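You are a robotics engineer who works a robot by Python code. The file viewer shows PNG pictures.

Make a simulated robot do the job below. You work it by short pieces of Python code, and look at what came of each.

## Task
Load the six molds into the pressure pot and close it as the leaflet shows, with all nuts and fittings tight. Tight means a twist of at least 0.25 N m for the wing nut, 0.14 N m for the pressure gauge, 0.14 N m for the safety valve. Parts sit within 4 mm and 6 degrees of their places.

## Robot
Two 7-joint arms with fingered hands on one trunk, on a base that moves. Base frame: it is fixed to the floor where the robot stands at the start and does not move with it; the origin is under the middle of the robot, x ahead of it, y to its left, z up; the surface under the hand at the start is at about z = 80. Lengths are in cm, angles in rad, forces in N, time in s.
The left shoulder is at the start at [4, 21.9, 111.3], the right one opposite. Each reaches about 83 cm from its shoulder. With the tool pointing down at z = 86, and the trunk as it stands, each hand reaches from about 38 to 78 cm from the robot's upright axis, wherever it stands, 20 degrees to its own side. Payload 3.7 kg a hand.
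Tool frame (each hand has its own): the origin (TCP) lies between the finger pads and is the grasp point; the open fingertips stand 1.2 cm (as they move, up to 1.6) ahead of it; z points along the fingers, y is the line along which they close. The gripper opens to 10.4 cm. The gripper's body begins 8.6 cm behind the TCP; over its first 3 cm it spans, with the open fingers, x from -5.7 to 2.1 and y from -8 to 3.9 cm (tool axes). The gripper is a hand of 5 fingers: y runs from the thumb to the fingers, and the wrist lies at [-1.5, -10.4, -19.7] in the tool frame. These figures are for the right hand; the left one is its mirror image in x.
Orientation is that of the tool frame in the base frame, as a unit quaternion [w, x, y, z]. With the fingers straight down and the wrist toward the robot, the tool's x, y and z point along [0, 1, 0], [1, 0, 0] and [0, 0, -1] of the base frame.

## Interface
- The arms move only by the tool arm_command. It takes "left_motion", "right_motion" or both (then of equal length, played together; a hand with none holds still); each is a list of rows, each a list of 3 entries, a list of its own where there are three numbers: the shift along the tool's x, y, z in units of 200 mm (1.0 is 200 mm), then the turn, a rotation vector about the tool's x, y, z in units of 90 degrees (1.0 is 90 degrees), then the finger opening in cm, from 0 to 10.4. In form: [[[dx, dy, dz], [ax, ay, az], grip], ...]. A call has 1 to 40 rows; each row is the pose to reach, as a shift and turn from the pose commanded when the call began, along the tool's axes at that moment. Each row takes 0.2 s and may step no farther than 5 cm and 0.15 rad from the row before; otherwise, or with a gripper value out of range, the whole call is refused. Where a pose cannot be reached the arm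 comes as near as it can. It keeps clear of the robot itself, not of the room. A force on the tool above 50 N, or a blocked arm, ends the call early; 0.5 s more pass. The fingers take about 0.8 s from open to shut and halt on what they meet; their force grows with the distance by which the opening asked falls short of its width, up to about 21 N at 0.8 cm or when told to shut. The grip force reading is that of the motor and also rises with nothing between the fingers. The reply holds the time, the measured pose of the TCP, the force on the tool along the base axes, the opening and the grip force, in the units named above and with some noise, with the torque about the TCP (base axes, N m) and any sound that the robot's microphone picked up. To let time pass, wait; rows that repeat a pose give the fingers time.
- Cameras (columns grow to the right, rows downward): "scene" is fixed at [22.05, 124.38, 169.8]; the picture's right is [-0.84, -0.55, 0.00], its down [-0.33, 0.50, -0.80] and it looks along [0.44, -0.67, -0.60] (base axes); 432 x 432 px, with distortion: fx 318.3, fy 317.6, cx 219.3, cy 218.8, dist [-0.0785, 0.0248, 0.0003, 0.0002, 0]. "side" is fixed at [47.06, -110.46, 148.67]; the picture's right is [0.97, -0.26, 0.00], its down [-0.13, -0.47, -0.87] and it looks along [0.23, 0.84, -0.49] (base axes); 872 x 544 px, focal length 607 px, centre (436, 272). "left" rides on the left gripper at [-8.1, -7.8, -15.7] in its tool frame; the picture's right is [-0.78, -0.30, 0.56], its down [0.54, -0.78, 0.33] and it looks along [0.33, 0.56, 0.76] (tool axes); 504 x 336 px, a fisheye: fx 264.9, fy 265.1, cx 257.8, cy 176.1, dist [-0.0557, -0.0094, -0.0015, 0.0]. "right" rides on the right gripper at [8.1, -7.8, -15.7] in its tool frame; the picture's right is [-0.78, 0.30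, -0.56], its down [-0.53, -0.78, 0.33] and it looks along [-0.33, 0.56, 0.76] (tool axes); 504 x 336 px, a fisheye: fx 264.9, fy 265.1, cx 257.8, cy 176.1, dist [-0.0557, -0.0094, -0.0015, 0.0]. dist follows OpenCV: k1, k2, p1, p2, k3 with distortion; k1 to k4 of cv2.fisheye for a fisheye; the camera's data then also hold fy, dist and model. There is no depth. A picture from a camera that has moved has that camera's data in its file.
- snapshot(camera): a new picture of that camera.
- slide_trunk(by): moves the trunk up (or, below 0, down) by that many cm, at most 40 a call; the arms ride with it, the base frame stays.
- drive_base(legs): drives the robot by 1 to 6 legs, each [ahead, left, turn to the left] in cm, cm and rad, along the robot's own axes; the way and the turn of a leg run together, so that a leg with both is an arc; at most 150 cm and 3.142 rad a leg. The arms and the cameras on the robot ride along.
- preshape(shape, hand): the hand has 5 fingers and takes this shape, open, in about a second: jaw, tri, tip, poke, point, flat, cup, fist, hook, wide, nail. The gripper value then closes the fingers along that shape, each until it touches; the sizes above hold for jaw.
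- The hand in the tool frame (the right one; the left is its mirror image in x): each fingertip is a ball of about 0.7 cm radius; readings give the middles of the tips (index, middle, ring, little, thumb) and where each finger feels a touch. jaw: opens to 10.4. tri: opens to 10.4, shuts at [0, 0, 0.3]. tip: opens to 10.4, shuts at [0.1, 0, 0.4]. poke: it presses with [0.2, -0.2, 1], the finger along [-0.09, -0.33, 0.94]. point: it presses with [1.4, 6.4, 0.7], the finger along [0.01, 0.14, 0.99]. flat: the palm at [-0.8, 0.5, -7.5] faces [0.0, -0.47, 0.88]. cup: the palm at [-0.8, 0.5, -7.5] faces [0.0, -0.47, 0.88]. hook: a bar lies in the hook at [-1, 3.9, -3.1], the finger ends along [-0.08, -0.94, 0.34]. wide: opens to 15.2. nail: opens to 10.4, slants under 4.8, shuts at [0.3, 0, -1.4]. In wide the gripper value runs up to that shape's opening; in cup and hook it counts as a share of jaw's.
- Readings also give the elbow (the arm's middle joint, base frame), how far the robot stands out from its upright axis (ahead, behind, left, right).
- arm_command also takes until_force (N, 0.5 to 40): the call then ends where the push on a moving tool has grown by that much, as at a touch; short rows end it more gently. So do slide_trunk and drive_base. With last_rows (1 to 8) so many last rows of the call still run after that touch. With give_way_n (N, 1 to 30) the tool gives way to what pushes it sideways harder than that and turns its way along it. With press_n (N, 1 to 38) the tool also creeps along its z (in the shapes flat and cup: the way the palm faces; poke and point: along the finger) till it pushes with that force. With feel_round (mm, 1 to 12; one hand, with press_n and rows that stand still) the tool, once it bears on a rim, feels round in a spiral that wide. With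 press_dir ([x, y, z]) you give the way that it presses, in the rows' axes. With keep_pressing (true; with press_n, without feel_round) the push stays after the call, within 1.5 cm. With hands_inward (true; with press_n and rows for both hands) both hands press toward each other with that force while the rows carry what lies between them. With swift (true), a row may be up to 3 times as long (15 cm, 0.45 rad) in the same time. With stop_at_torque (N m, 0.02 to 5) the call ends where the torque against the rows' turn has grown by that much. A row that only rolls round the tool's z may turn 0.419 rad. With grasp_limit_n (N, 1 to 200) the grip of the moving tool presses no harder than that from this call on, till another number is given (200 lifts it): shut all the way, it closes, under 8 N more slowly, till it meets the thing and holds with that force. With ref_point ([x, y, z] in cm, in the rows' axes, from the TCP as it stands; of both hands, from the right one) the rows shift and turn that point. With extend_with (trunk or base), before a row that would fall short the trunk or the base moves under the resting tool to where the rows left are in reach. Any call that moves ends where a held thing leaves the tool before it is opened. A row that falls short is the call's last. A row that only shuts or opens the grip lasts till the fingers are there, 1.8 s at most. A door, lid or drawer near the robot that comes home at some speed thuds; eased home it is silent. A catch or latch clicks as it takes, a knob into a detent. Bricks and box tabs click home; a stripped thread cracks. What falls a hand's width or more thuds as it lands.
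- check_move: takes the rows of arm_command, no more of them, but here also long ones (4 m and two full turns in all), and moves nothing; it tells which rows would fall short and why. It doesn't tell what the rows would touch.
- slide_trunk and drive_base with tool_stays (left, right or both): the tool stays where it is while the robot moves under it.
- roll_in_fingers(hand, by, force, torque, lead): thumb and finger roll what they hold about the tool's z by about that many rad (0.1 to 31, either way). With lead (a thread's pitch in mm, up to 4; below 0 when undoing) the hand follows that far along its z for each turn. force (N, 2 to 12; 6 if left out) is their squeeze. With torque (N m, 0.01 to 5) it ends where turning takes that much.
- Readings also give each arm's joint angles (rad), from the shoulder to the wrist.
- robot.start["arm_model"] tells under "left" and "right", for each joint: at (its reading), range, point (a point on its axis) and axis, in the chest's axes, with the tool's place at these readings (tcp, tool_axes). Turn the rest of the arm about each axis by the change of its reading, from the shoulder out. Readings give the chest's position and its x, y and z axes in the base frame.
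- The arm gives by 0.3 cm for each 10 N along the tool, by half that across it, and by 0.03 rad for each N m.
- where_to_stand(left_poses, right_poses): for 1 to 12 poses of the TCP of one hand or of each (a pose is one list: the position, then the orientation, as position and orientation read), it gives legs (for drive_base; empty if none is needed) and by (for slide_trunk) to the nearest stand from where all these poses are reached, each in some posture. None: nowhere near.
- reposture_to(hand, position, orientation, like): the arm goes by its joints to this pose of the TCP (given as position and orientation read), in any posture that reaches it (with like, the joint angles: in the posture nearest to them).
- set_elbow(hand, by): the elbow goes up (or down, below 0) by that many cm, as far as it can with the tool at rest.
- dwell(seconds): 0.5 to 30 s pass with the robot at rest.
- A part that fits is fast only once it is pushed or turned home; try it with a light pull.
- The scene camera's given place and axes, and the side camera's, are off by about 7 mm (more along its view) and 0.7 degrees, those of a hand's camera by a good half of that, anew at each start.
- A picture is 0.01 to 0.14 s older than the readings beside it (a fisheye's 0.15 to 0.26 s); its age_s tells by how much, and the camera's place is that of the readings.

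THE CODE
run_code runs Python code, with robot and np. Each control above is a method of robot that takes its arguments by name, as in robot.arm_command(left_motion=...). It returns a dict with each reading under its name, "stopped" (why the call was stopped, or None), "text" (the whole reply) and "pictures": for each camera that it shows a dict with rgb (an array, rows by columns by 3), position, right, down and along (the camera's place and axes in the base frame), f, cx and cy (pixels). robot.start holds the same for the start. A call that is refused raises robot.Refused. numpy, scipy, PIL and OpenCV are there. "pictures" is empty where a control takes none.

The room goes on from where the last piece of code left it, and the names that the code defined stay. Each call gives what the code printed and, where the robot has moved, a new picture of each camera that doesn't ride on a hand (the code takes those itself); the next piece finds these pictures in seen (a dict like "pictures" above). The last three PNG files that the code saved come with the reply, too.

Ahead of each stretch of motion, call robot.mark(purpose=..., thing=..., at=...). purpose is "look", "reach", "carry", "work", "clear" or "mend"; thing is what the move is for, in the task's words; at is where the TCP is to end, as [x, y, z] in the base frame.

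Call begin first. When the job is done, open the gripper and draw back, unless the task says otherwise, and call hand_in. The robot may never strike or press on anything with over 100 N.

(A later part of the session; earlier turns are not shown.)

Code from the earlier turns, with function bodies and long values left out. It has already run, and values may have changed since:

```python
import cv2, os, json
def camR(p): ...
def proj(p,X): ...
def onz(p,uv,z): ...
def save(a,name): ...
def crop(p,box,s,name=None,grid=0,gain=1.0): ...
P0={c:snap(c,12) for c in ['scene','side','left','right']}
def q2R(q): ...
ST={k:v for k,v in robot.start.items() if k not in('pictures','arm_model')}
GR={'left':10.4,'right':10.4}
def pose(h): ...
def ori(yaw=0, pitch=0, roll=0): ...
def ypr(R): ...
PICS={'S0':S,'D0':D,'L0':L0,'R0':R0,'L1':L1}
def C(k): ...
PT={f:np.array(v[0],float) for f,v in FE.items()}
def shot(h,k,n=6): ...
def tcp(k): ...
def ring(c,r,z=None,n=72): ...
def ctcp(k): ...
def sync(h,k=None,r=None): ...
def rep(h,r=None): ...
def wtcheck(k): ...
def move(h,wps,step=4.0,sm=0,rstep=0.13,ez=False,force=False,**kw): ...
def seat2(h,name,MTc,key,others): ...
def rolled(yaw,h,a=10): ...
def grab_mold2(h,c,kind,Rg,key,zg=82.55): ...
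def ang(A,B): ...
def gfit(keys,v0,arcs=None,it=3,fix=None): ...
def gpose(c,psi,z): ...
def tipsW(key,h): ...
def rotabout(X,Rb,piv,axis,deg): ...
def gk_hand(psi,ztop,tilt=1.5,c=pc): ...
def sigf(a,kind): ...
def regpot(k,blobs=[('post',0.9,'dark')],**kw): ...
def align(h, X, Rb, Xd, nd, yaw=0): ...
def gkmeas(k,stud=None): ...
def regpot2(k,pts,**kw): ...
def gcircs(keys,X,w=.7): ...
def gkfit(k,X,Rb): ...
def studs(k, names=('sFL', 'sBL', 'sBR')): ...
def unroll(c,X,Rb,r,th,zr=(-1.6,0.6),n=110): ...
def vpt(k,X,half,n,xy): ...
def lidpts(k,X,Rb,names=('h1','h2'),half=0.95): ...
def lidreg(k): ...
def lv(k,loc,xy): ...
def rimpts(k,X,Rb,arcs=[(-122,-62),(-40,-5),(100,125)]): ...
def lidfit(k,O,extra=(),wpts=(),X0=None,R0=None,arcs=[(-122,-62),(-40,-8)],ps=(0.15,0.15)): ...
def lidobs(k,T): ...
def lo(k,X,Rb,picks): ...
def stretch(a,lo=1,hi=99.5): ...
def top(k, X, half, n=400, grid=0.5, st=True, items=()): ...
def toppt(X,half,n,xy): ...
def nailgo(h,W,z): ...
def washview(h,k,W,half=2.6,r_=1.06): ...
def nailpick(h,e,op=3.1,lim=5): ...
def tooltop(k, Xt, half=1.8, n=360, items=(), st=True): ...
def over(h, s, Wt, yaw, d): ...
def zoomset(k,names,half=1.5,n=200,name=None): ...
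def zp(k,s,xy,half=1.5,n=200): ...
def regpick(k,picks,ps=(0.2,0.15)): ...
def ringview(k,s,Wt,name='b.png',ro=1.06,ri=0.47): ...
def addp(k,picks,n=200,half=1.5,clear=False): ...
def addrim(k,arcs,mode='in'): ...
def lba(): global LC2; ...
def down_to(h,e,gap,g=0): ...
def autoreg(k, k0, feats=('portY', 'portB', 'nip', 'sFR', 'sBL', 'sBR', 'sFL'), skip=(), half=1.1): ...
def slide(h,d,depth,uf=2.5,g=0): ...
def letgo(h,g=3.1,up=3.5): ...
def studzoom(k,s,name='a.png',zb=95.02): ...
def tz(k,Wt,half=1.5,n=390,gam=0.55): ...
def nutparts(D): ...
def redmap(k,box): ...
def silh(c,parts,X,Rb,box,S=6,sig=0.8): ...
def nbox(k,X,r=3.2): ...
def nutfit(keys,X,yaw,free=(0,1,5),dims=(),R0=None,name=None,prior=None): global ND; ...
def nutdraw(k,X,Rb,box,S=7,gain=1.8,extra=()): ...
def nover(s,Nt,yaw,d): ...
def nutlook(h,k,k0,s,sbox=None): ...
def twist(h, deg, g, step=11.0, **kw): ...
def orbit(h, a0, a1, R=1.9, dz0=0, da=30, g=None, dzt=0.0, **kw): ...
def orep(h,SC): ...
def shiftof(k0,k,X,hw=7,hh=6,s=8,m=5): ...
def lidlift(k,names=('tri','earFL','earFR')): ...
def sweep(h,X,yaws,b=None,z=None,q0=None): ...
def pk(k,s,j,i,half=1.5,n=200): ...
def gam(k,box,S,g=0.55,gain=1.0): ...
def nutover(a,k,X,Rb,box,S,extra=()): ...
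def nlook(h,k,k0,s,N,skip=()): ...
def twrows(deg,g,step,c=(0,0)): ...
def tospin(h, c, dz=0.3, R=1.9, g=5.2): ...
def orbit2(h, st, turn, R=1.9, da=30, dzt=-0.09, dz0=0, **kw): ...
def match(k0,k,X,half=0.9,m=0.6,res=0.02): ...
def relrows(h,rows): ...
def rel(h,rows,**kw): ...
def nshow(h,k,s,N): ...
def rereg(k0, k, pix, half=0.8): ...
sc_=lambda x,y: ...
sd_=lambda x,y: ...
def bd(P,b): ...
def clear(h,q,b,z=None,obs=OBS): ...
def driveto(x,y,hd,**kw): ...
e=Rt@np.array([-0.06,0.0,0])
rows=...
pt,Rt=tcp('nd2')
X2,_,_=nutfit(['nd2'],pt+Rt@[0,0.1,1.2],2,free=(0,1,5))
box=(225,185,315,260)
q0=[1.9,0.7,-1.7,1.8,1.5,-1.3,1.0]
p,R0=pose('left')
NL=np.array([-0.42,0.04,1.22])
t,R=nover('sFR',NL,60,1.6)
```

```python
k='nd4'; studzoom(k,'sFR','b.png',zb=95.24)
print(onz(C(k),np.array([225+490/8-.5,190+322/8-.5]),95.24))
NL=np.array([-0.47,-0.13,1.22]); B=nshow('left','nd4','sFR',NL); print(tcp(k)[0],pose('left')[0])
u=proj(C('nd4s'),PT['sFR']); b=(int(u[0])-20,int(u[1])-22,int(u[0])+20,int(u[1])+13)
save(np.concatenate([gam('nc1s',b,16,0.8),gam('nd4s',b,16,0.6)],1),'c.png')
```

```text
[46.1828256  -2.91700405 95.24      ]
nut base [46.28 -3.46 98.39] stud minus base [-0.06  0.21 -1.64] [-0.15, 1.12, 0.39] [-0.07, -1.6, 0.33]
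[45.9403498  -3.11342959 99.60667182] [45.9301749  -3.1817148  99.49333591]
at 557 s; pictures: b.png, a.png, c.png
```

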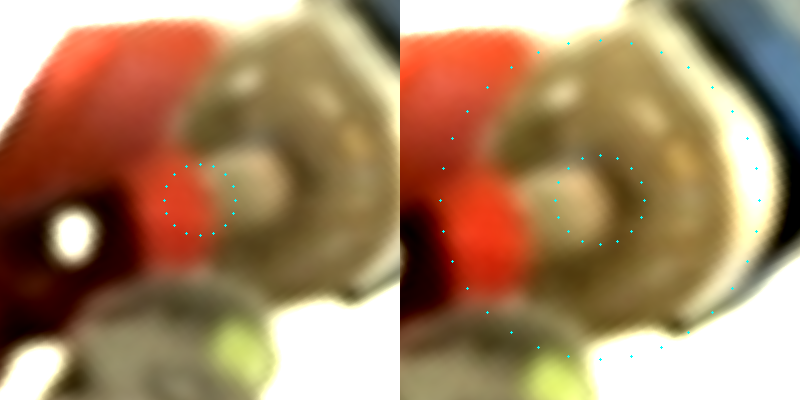

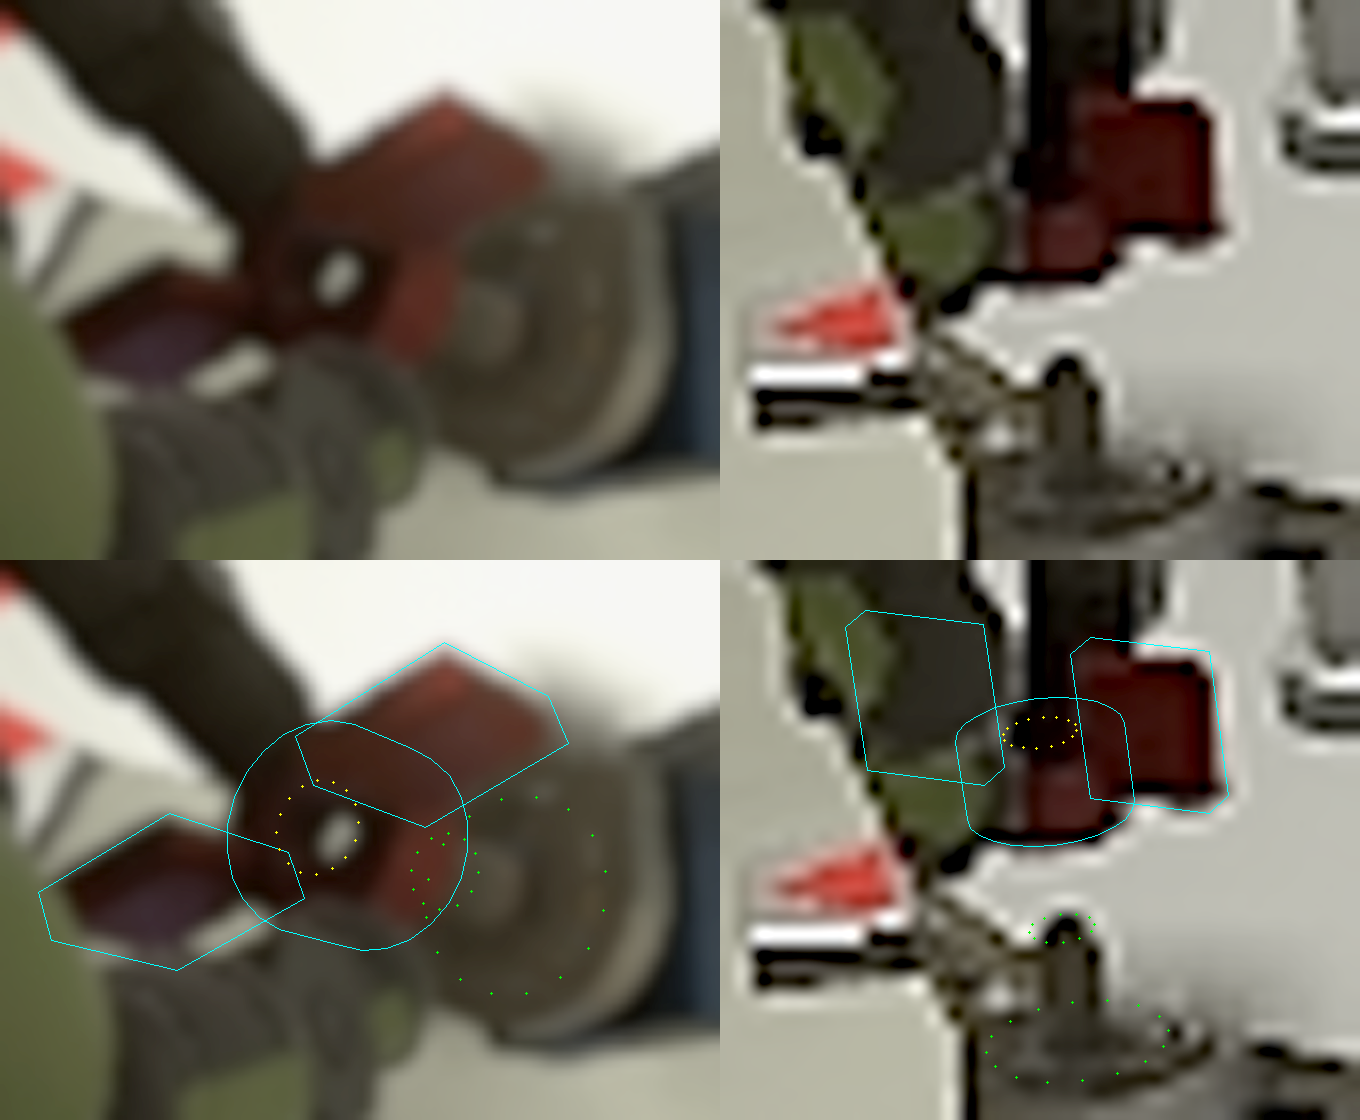

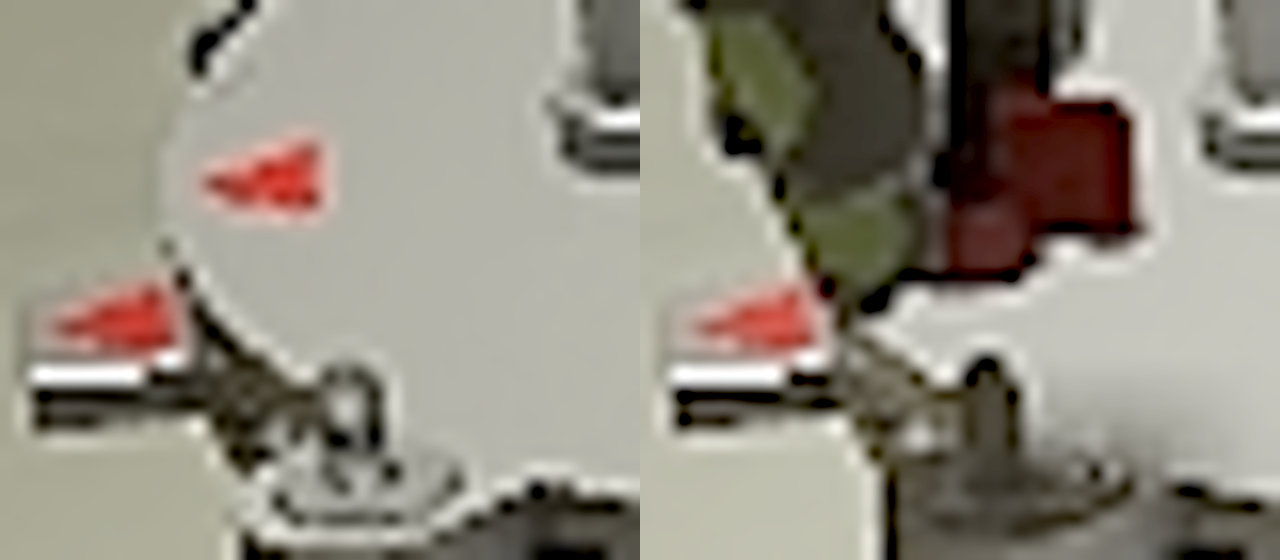

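```python
e=np.array([0.0,0.30,0])
robot.mark(purpose='carry',thing='wing nut',at=[45.9,-2.9,96.9])
rows=[([e[0]*.7,e[1]*.7,-0.5],0,0.6),([e[0],e[1],-1.0],0,0.6)]+[([e[0],e[1],-d],0,0.6) for d in (1.25,1.45,1.62,1.8,2.05,2.3,2.5,2.7,2.85,3.0,3.0)]
r=rel('left',rows,until_force=2.5)
shot('left','nd5',10); shot('side','nd5s',12); nshow('left','nd5','sFR',NL)
```

```text
left p [46.02, -2.8, 98.16] ypr [59.6, 0.1, 0.1] F [-0.8, 0.1, 1.5] T [-0.01, 0.02, 0.0] w 1.29 gf 5.9 q [1.96, -0.06, -1.75, 1.64, 1.66, -1.93, 2.64]
     stopped in row 7 (left hand): the force on the tool changed by as much as was asked; the commanded pose now lies on the row's line, as far along as the tool got {'left_touch': [[-0.18, 0.8, 0.45], None, None, None, [-0.17, -0.87, 0.25]]}
nut base [46.31 -3.07 96.99] stud minus base [-0.09 -0.18 -0.25] [-0.13, 1.28, 0.38] [0.04, -1.53, 0.26]
at 559 s; pictures: scene, side, a.png
```

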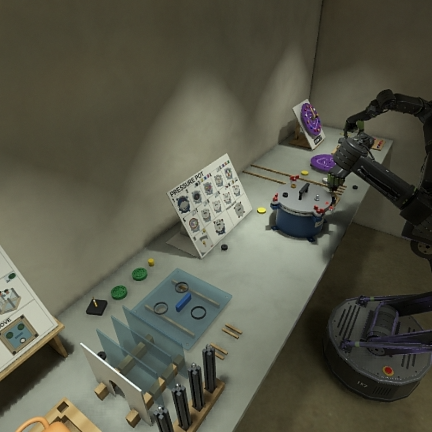

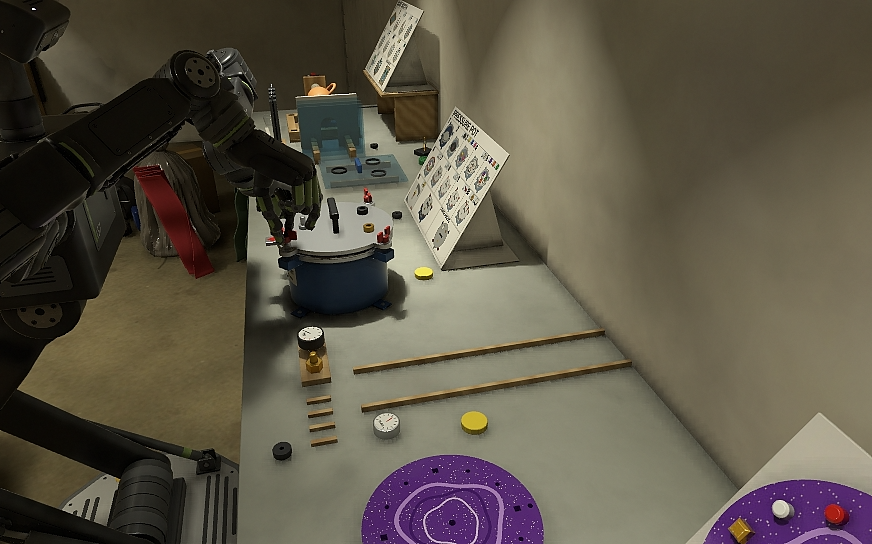

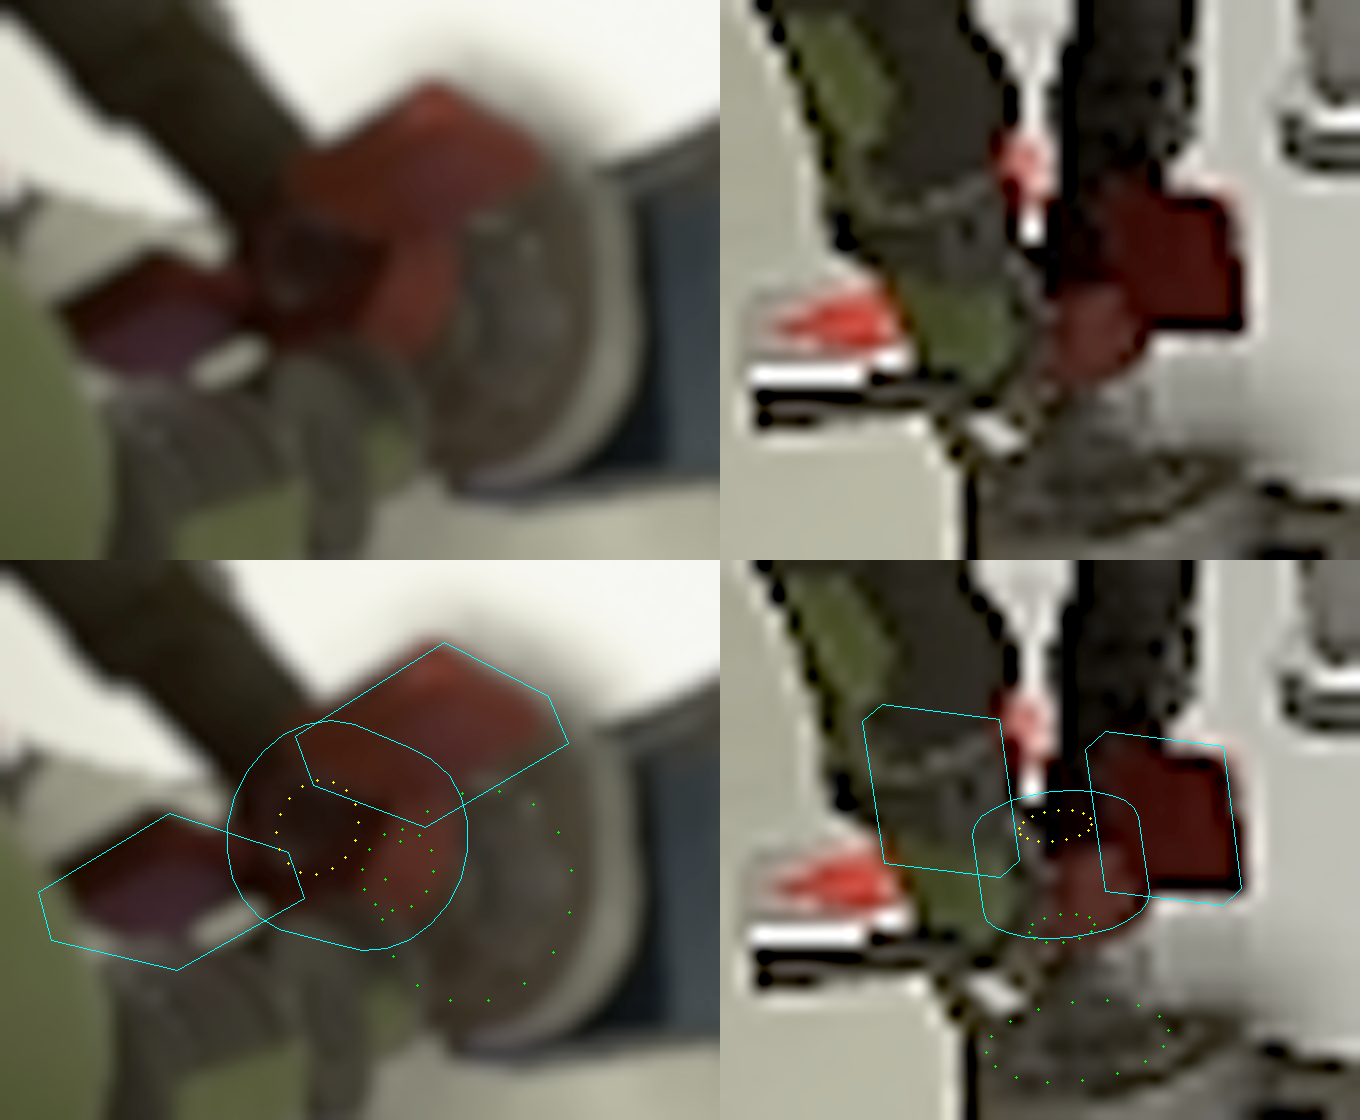

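```python
pix=[((233,145),97.5),((277,50),96.2),((337,61),96.2),((268,92),99),((428,283),87),((462,306),84.5),((304,228),94.8),((402,92),92.5)]
rereg('nd4','nd5',pix)
pt,Rt=ctcp('nd5'); 
for N in ([-0.47,-0.13,1.22],[-0.42,0.03,1.22]): print((pt+Rt@N).round(2))
box=(225,190,315,260)
save(np.concatenate([gam('nd4',box,8,0.6,1.8),gam('nd5',box,8,0.6,1.8)],1),'a.png')
```

```text
[50.1  5.6 97.5] [0.  0.1 0. ] 0.96
[63.   9.8 96.2] [0.06 0.12 0.  ] 1.0
[62.6  1.  96.2] [0.06 0.08 0.  ] 1.0
[55.8  3.8 99. ] [0.02 0.12 0.  ] 0.99
[ 48.6 -16.   87. ] [-0.02  0.04  0.  ] 1.0
[ 48.4 -22.   84.5] [0. 0. 0.] 0.95
[47.1 -4.1 94.8] [-0.02  0.04  0.  ] 0.96
[63.5 -5.3 92.5] [0.   0.06 0.  ] 1.0
[ 0.04  0.01  0.04  0.03 -0.04 -0.01] [-0.2  0.2 -0.2  0.2 -0.2  0.4  0.5  0.1  0.6 -0.  -0.5  0.1 -0.3 -0.4
  0.7 -0.7] [45.98 -2.74 98.15] moved [ 0.04  0.37 -1.46]
[46.32 -3.09 96.93]
[46.36 -2.93 96.93]
at 559 s; pictures: a.png
```

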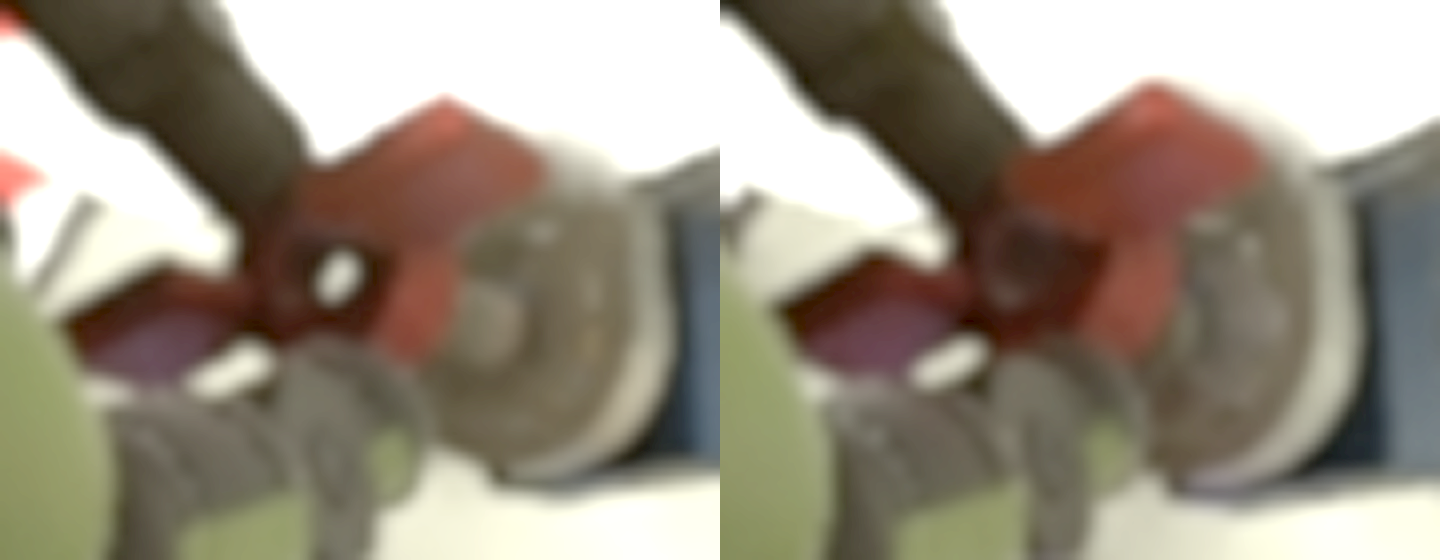

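```python
e=np.array([-0.14,-0.21,0])
rows=[([0,0,0.12],0,0.6),([e[0],e[1],0.14],0,0.6),([e[0],e[1],0.14],0,0.6)]+[([e[0],e[1],-d],0,0.6) for d in (0.05,0.2,0.35,0.55,0.8,1.0,1.2,1.4,1.6,1.6)]
r=rel('left',rows,until_force=3.2)
shot('left','nd6',10); shot('side','nd6s',12); NL=np.array([-0.42,0.03,1.22])
rereg('nd4','nd6',pix)
nshow('left','nd6','sFR',NL)
```

```text
left p [45.79, -2.97, 96.94] ypr [59.7, 0.2, 0.0] F [-0.9, 0.7, 0.5] T [0.01, -0.05, 0.02] w 1.24 gf 6.6 q [1.94, -0.08, -1.76, 1.64, 1.65, -1.92, 2.66]
     stopped in row 12 (left hand): the force on the tool changed by as much as was asked; the commanded pose now lies on the row's line, as far along as the tool go {'left_touch': [[-0.41, 0.75, 0.33], None, None, None, [-0.18, -0.9, 0.26]]}
[50.1  5.6 97.5] [ 0.04 -0.1   0.  ] 0.97
[63.   9.8 96.2] [-0.02 -0.14  0.  ] 1.0
[62.6  1.  96.2] [-0.02 -0.06  0.  ] 0.99
[55.8  3.8 99. ] [ 0.  -0.3  0. ] 0.99
[ 48.6 -16.   87. ] [0.04 0.06 0.  ] 0.99
[ 48.4 -22.   84.5] [0.08 0.06 0.  ] 0.93
[47.1 -4.1 94.8] [ 0.08 -0.06  0.  ] 0.94
[63.5 -5.3 92.5] [-0.12 -0.02  0.  ] 0.99
[-0.12  0.01 -0.11  0.01 -0.08  0.01] [ 1.   0.2 -0.2  0.7  0.5  1.1 -4.1 -0.5  0.7 -0.5 -0.9  0.2 -0.5  0.
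  1.  -1.7] [45.75 -2.93 97.02] moved [-0.19  0.18 -2.59]
nut base [46.13 -3.11 95.8 ] stud minus base [ 0.09 -0.14  0.94] [-0.15, 1.19, 0.4] [-0.02, -1.42, 0.33]
at 562 s; pictures: scene, side, a.png
```

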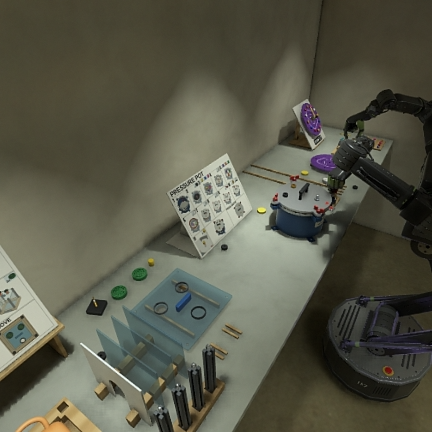

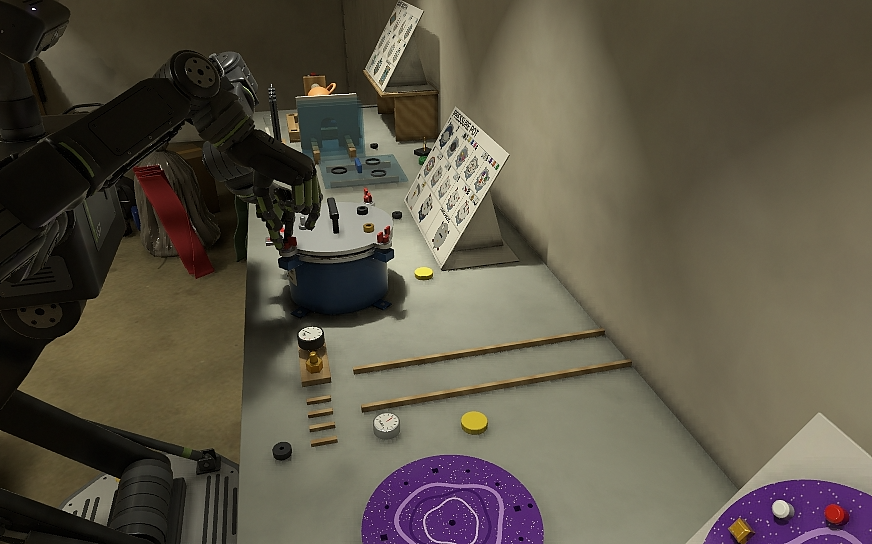

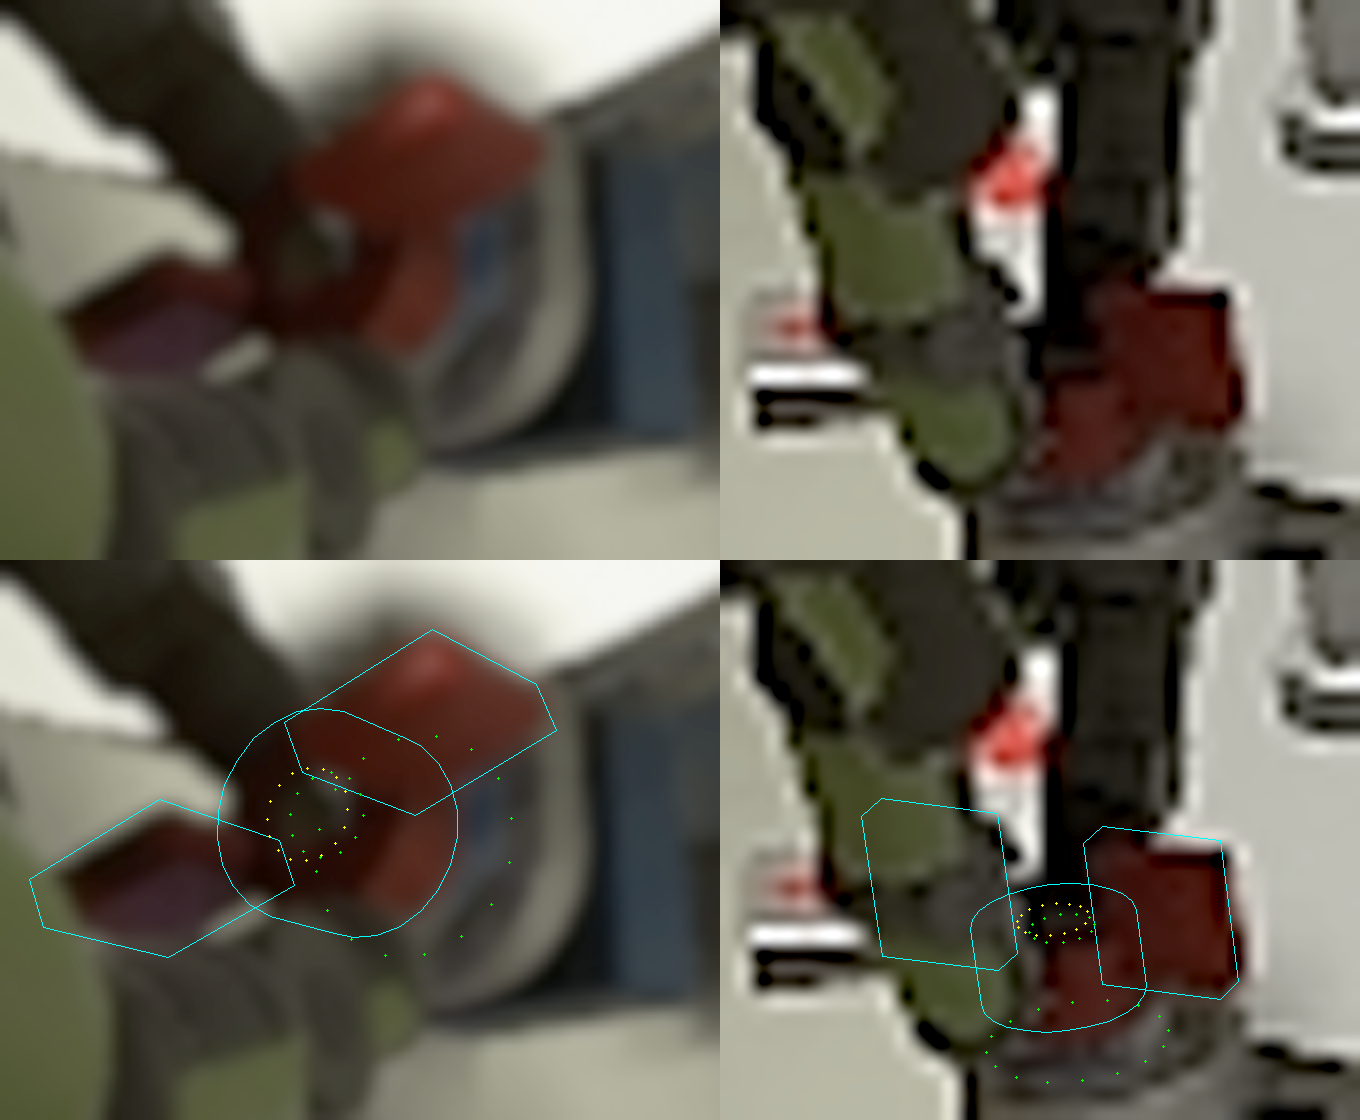

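```python
robot.mark(purpose='work',thing='wing nut',at=[46.5,-2.9,96.9])
assert 'every row' in robot.check_move(left_motion=twrows(110,0.6,8,(-0.42,0.0)))['text']
r=twist('left',110,0.6,step=10,ref_point=[-0.42,0.0,0],press_n=2.5)
shot('left','nd7',8); shot('side','nd7s',10); nshow('left','nd7','sFR',NL)
SC_,a0=tospin('left',(-0.42,0.0),dz=0.35)
shot('left','nd8',8); save(gam('nd8',(200,150,330,270),6,0.7),'b.png')
Xn,Rn,_=nutfit(['nd8'],np.r_[PT['sFR'][:2],95.9],43,free=(0,1,5))
pt,Rt=tcp('nd8'); print('in tool',(Rt.T@(Xn-pt)).round(2))
```

```text
left p [46.49, -2.94, 96.79] ypr [-49.9, 0.3, -0.0] F [5.2, 1.5, 1.3] T [0.02, -0.02, 0.07] w 1.35 gf 10.6 q [1.83, 0.5, -1.68, 2.05, 1.31, -0.99, 0.82]
      {'left_touch': [[-0.33, 0.87, 0.31], None, None, None, [-0.11, -0.65, 0.23]]}
turned 109.6 dz -0.15
nut base [46.11 -3.21 95.66] stud minus base [ 0.11 -0.04  1.08] [-0.09, 1.27, 0.31] [0.05, -1.29, 0.2]
left p [45.2, -2.17, 97.02] ypr [-50.2, -0.1, 0.0] F [-0.2, -0.1, 0.4] T [0.0, -0.01, -0.02] w 5.17 gf 0.0 q [1.84, 0.52, -1.67, 2.1, 1.32, -1.01, 0.84]
nut [45.91 -3.37 95.9 ] zyx [45.8  0.   0. ] {} rms 0.183
in tool [-0.17  1.36  1.13]
at 567 s; pictures: scene, side, a.png, b.png
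```

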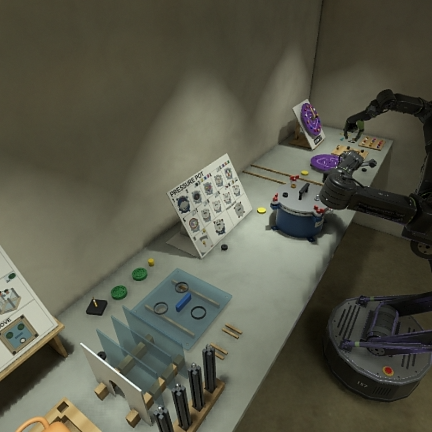

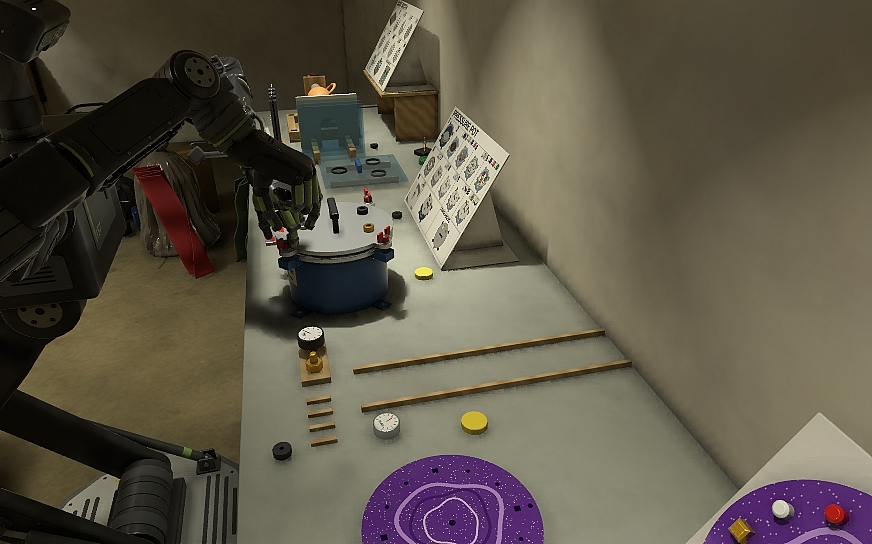

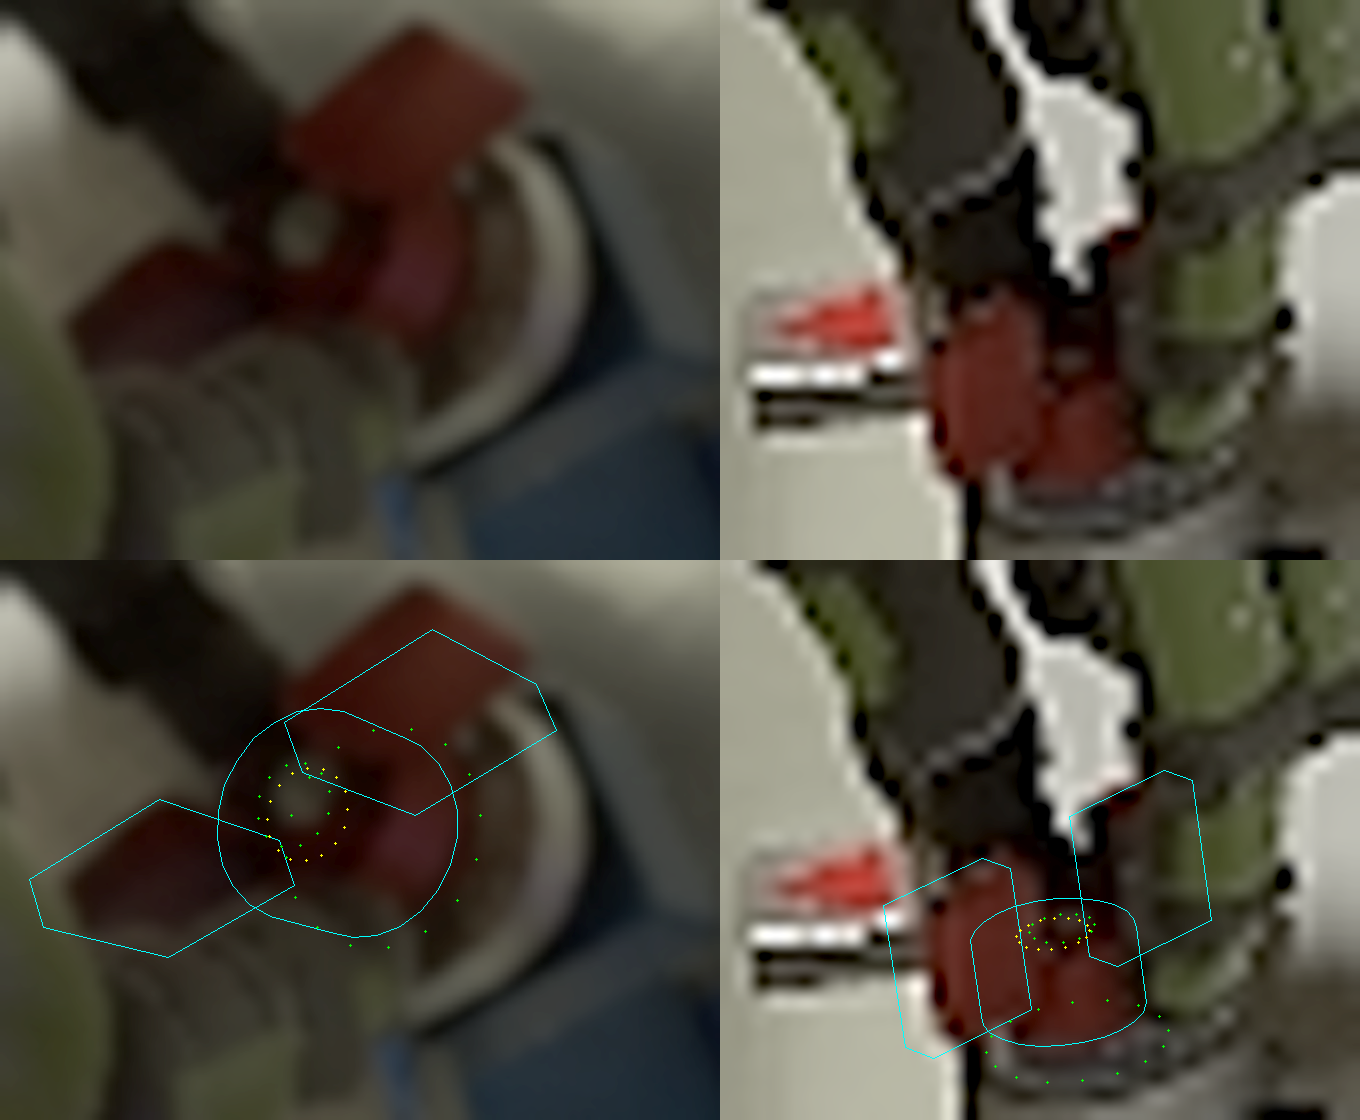

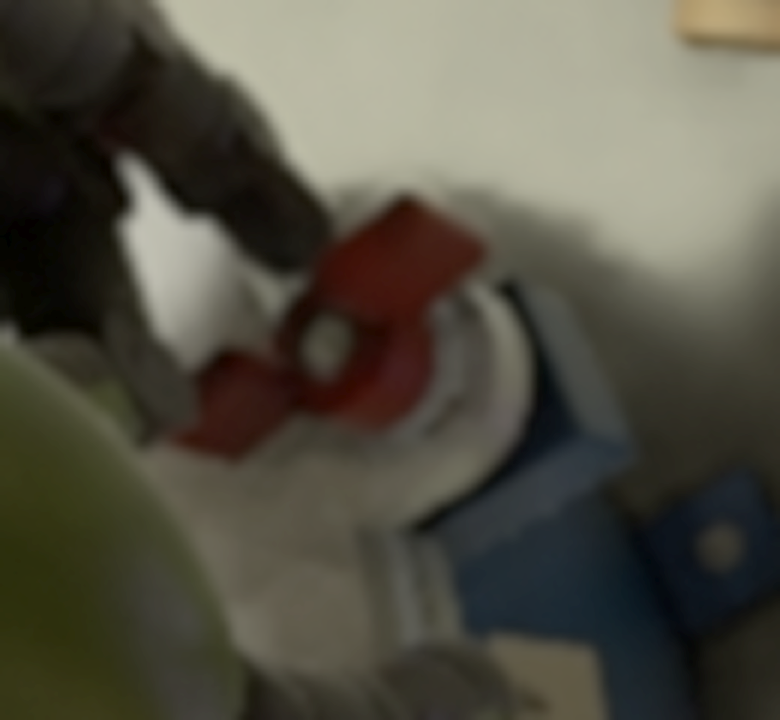

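```python
S=onz(C('nd8'),np.array([200+327/6-0.5,150+343/6-0.5]),96.75).ravel(); st=Rt.T@(S-pt); print('stud in tool',st.round(2))
SCd=orbit2('left',st+[0.0,-0.05,0],1170,until_force=7.5,dz0=0.12)
shot('left','nd9',8); shot('side','nd9s',12)
u=proj(C('nd9'),PT['sFR']); crop(PICS['nd9'],(int(u[0])-50,int(u[1])-50,int(u[0])+50,int(u[1])+50),7,'a.png',gain=1.5)
crop(PICS['nd9s'],(255,180,405,275),7,'b.png',gain=1.3)
Xn,Rn,_=nutfit(['nd9'],np.r_[PT['sFR'][:2],95.5],ypr(pose('left')[1])[0]+90,free=(0,1,5),name='c.png')
```

```text
stud in tool [-0.11  1.46  0.28]
start angle -49 radius 1.84
left p [45.42, 0.29, 96.88] ypr [-49.9, -0.0, -0.1] F [0.0, -0.2, -1.0] T [0.01, -0.03, -0.01] w 5.33 gf 0.0 q [1.84, 0.61, -1.68, 2.14, 1.34, -0.99, 0.79]
     stopped in row 34 (left hand): the force on the tool changed by as much as was asked; the commanded pose now lies on the row's line, as far along as the tool go {}
stopped in row 34 (left hand): the force
clock 581.1 angle 37.0 R 1.79 Ft -0.2 tips [-0.05, 3.41, 0.41]
nut [46.05 -3.35 95.5 ] zyx [-18.   0.   0.] {} rms 0.14
at 581 s; pictures: scene, side, a.png, b.png, c.png
```

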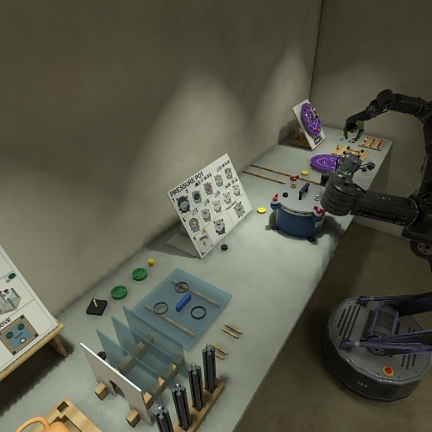

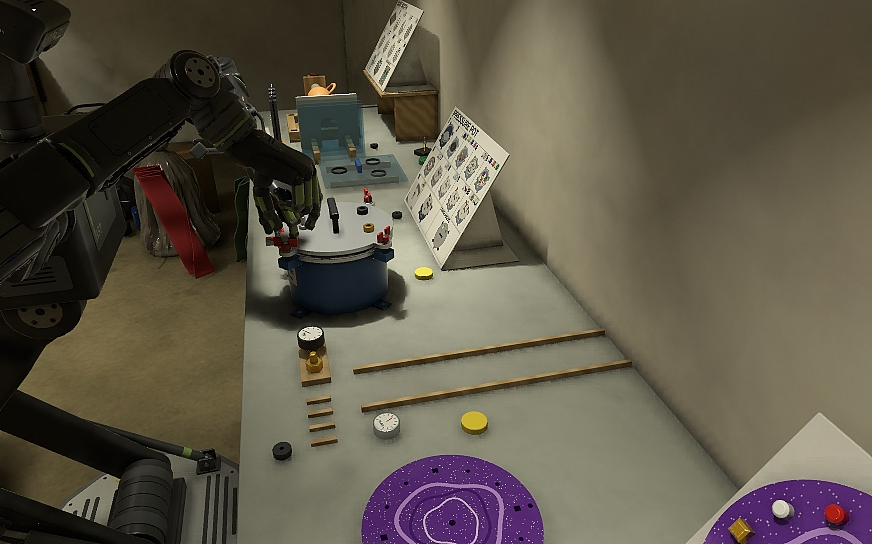

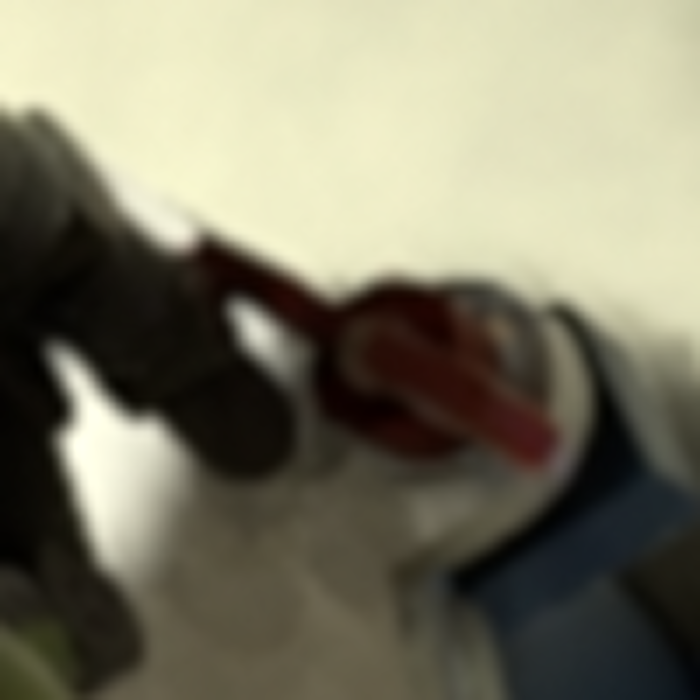

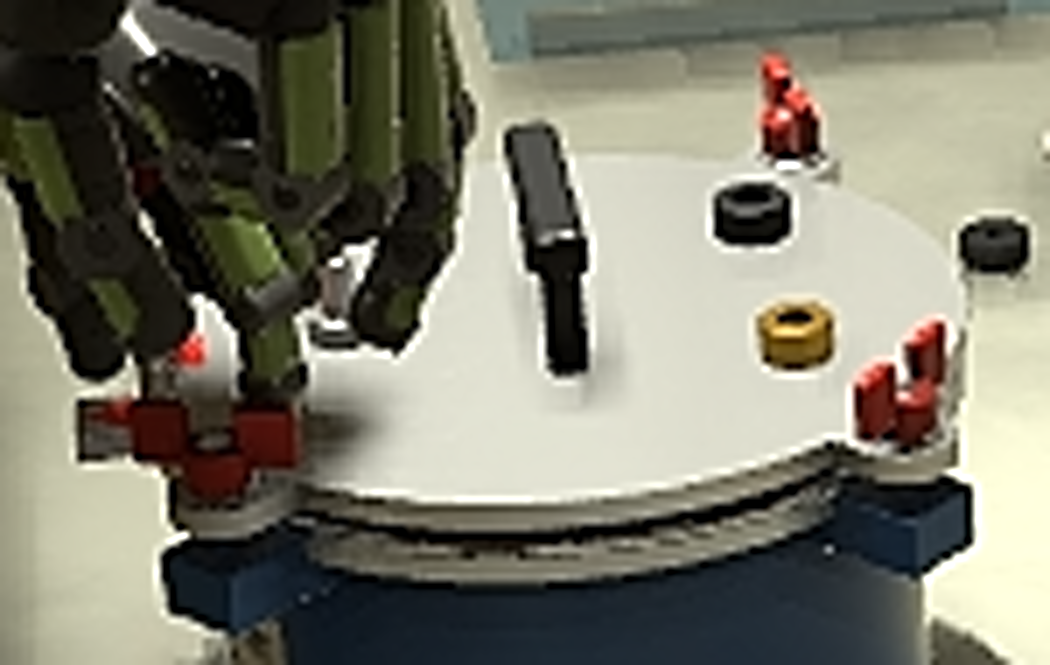

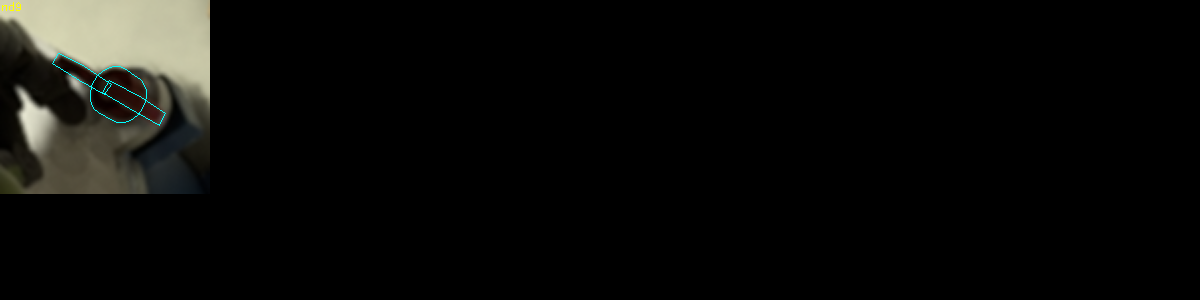

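```python
CT={'left':np.array([-0.12,0.08,0]),'right':np.array([0.1,0.03,0])}
def hover(h,s,yaw,z=99.4): R=ori(yaw); return np.r_[PT[s][:2],z]-R@CT[h],R
def studtop(h,k,s,wing,name='a.png'):
    shot(h,k,10); Xn,Rn,_=nutfit([k],np.r_[PT[s][:2],95.5],wing,free=(0,1,5))
    a=top(k,PT[s],2.0,400,st=False); a=(np.clip(a/255*1.3,0,1)**0.65*255).astype(np.uint8); a=np.ascontiguousarray(a)
    for q in ring(PT[s],0.38,n=16): i,j=((2-(q[:2]-PT[s][:2]))/4*399+.5).astype(int); cv2.circle(a,(int(j),int(i)),1,(0,255,255),-1)
    u=proj(C(k),PT[s]); b=crop(PICS[k],(int(u[0])-40,int(u[1])-40,int(u[0])+40,int(u[1])+40),5,None,gain=1.4)
    save(np.concatenate([a,b],1),name); return Xn,Rn
t,R=hover('left','sFR',75)
robot.mark(purpose='reach',thing='wing nut',at=(t-[0,0,2.7]).tolist())
p,R0=pose('left')
r=move('left',[(p+[0,0.2,1.2],None,None,1.2),(p+[0,-0.3,2.7],ori(-42),4.6),(t+[0,0,0.2],ori(20),3.0),(t,R,3.0)],rstep=0.145,ez=True)
Xn,Rn=studtop('left','td0','sFR',-18)
```

```text
Traceback (most recent call last):
  File "code90", line 7, in move
    return _mv(h,wps,step,sm,rstep,ez,**kw)
  File "code72", line 14, in move
    sync(h,r=r); rep(h,r); return r
    ~~~~^^^^^^^
  File "code51", line 6, in sync
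    pp,R=tcp(p)
         ~~~^^^
  File "code22", line 3, in tcp
    p=PICS[k] if isinstance(k,str) else k; h=p['name']; Rc=camR(p).T@CT[h]['R']; return np.array(p['position'])-Rc@CT[h]['pos'],Rc
                                                                     ~~~~~^^^^^
IndexError: only integers, slices (`:`), ellipsis (`...`), numpy.newaxis (`None`) and integer or boolean arrays are valid indices
at 586 s; pictures: scene, side
```

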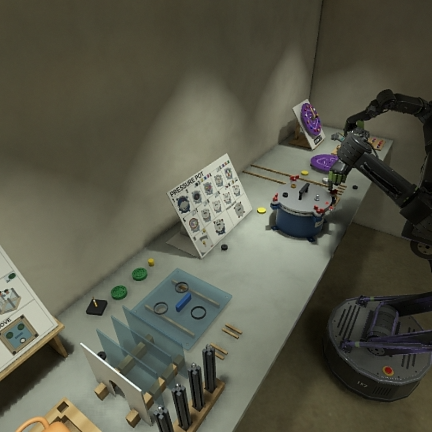

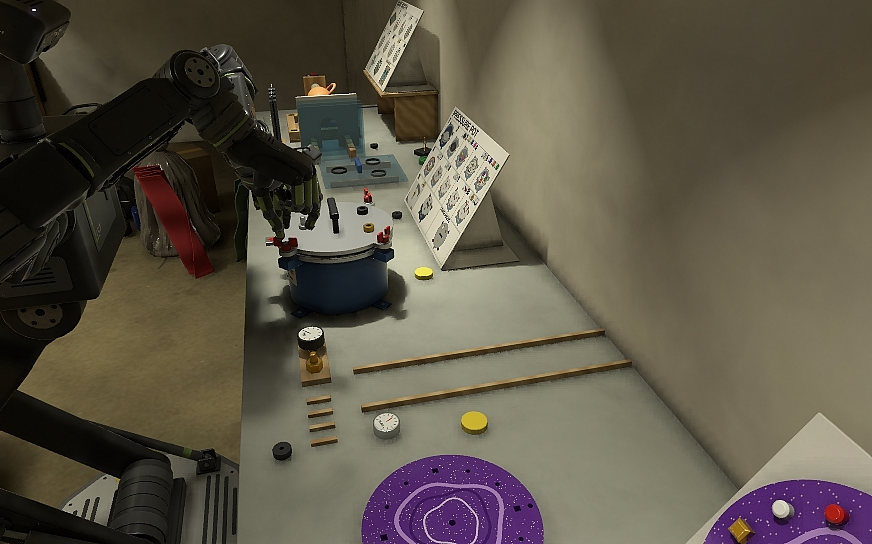

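```python
PIN=CT
CT={'left':dict(pos=np.array([-8.1,-7.8,-15.7]),R=None),'right':dict(pos=np.array([8.1,-7.8,-15.7]),R=None)}
for h_ in CT: CT[h_]['R']=camR(P0[h_])@q2R(robot.start[h_+'_orientation'])
print(tcp('nd4')[0],'was 45.9403498 -3.11342959 99.60667182'); print(tcp('m0')[0],'was 64.37730512 -4.80944912 100.29684043')
def hover(h,s,yaw,z=99.4): R=ori(yaw); return np.r_[PT[s][:2],z]-R@PIN[h],R
sync('left'); rep('left'); print(GR)
Xn,Rn=studtop('left','td0','sFR',-18)
```

```text
[45.9403498  -3.11342959 99.60667182] was 45.9403498 -3.11342959 99.60667182
[ 64.37730512  -4.80944912 100.29684043] was 64.37730512 -4.80944912 100.29684043
left p [46.08, -2.97, 99.55] ypr [74.8, 0.3, 0.0] F [0.2, -0.2, 0.0] T [0.02, 0.0, -0.01] w 3.21 gf 0.0 q [2.0, -0.12, -1.78, 1.48, 1.82, -1.99, 2.8]
{'left': 3.0, 'right': 3.0}
nut [46.11 -3.17 95.5 ] zyx [-19.   0.   0.] {} rms 0.148
at 586 s; pictures: a.png
```

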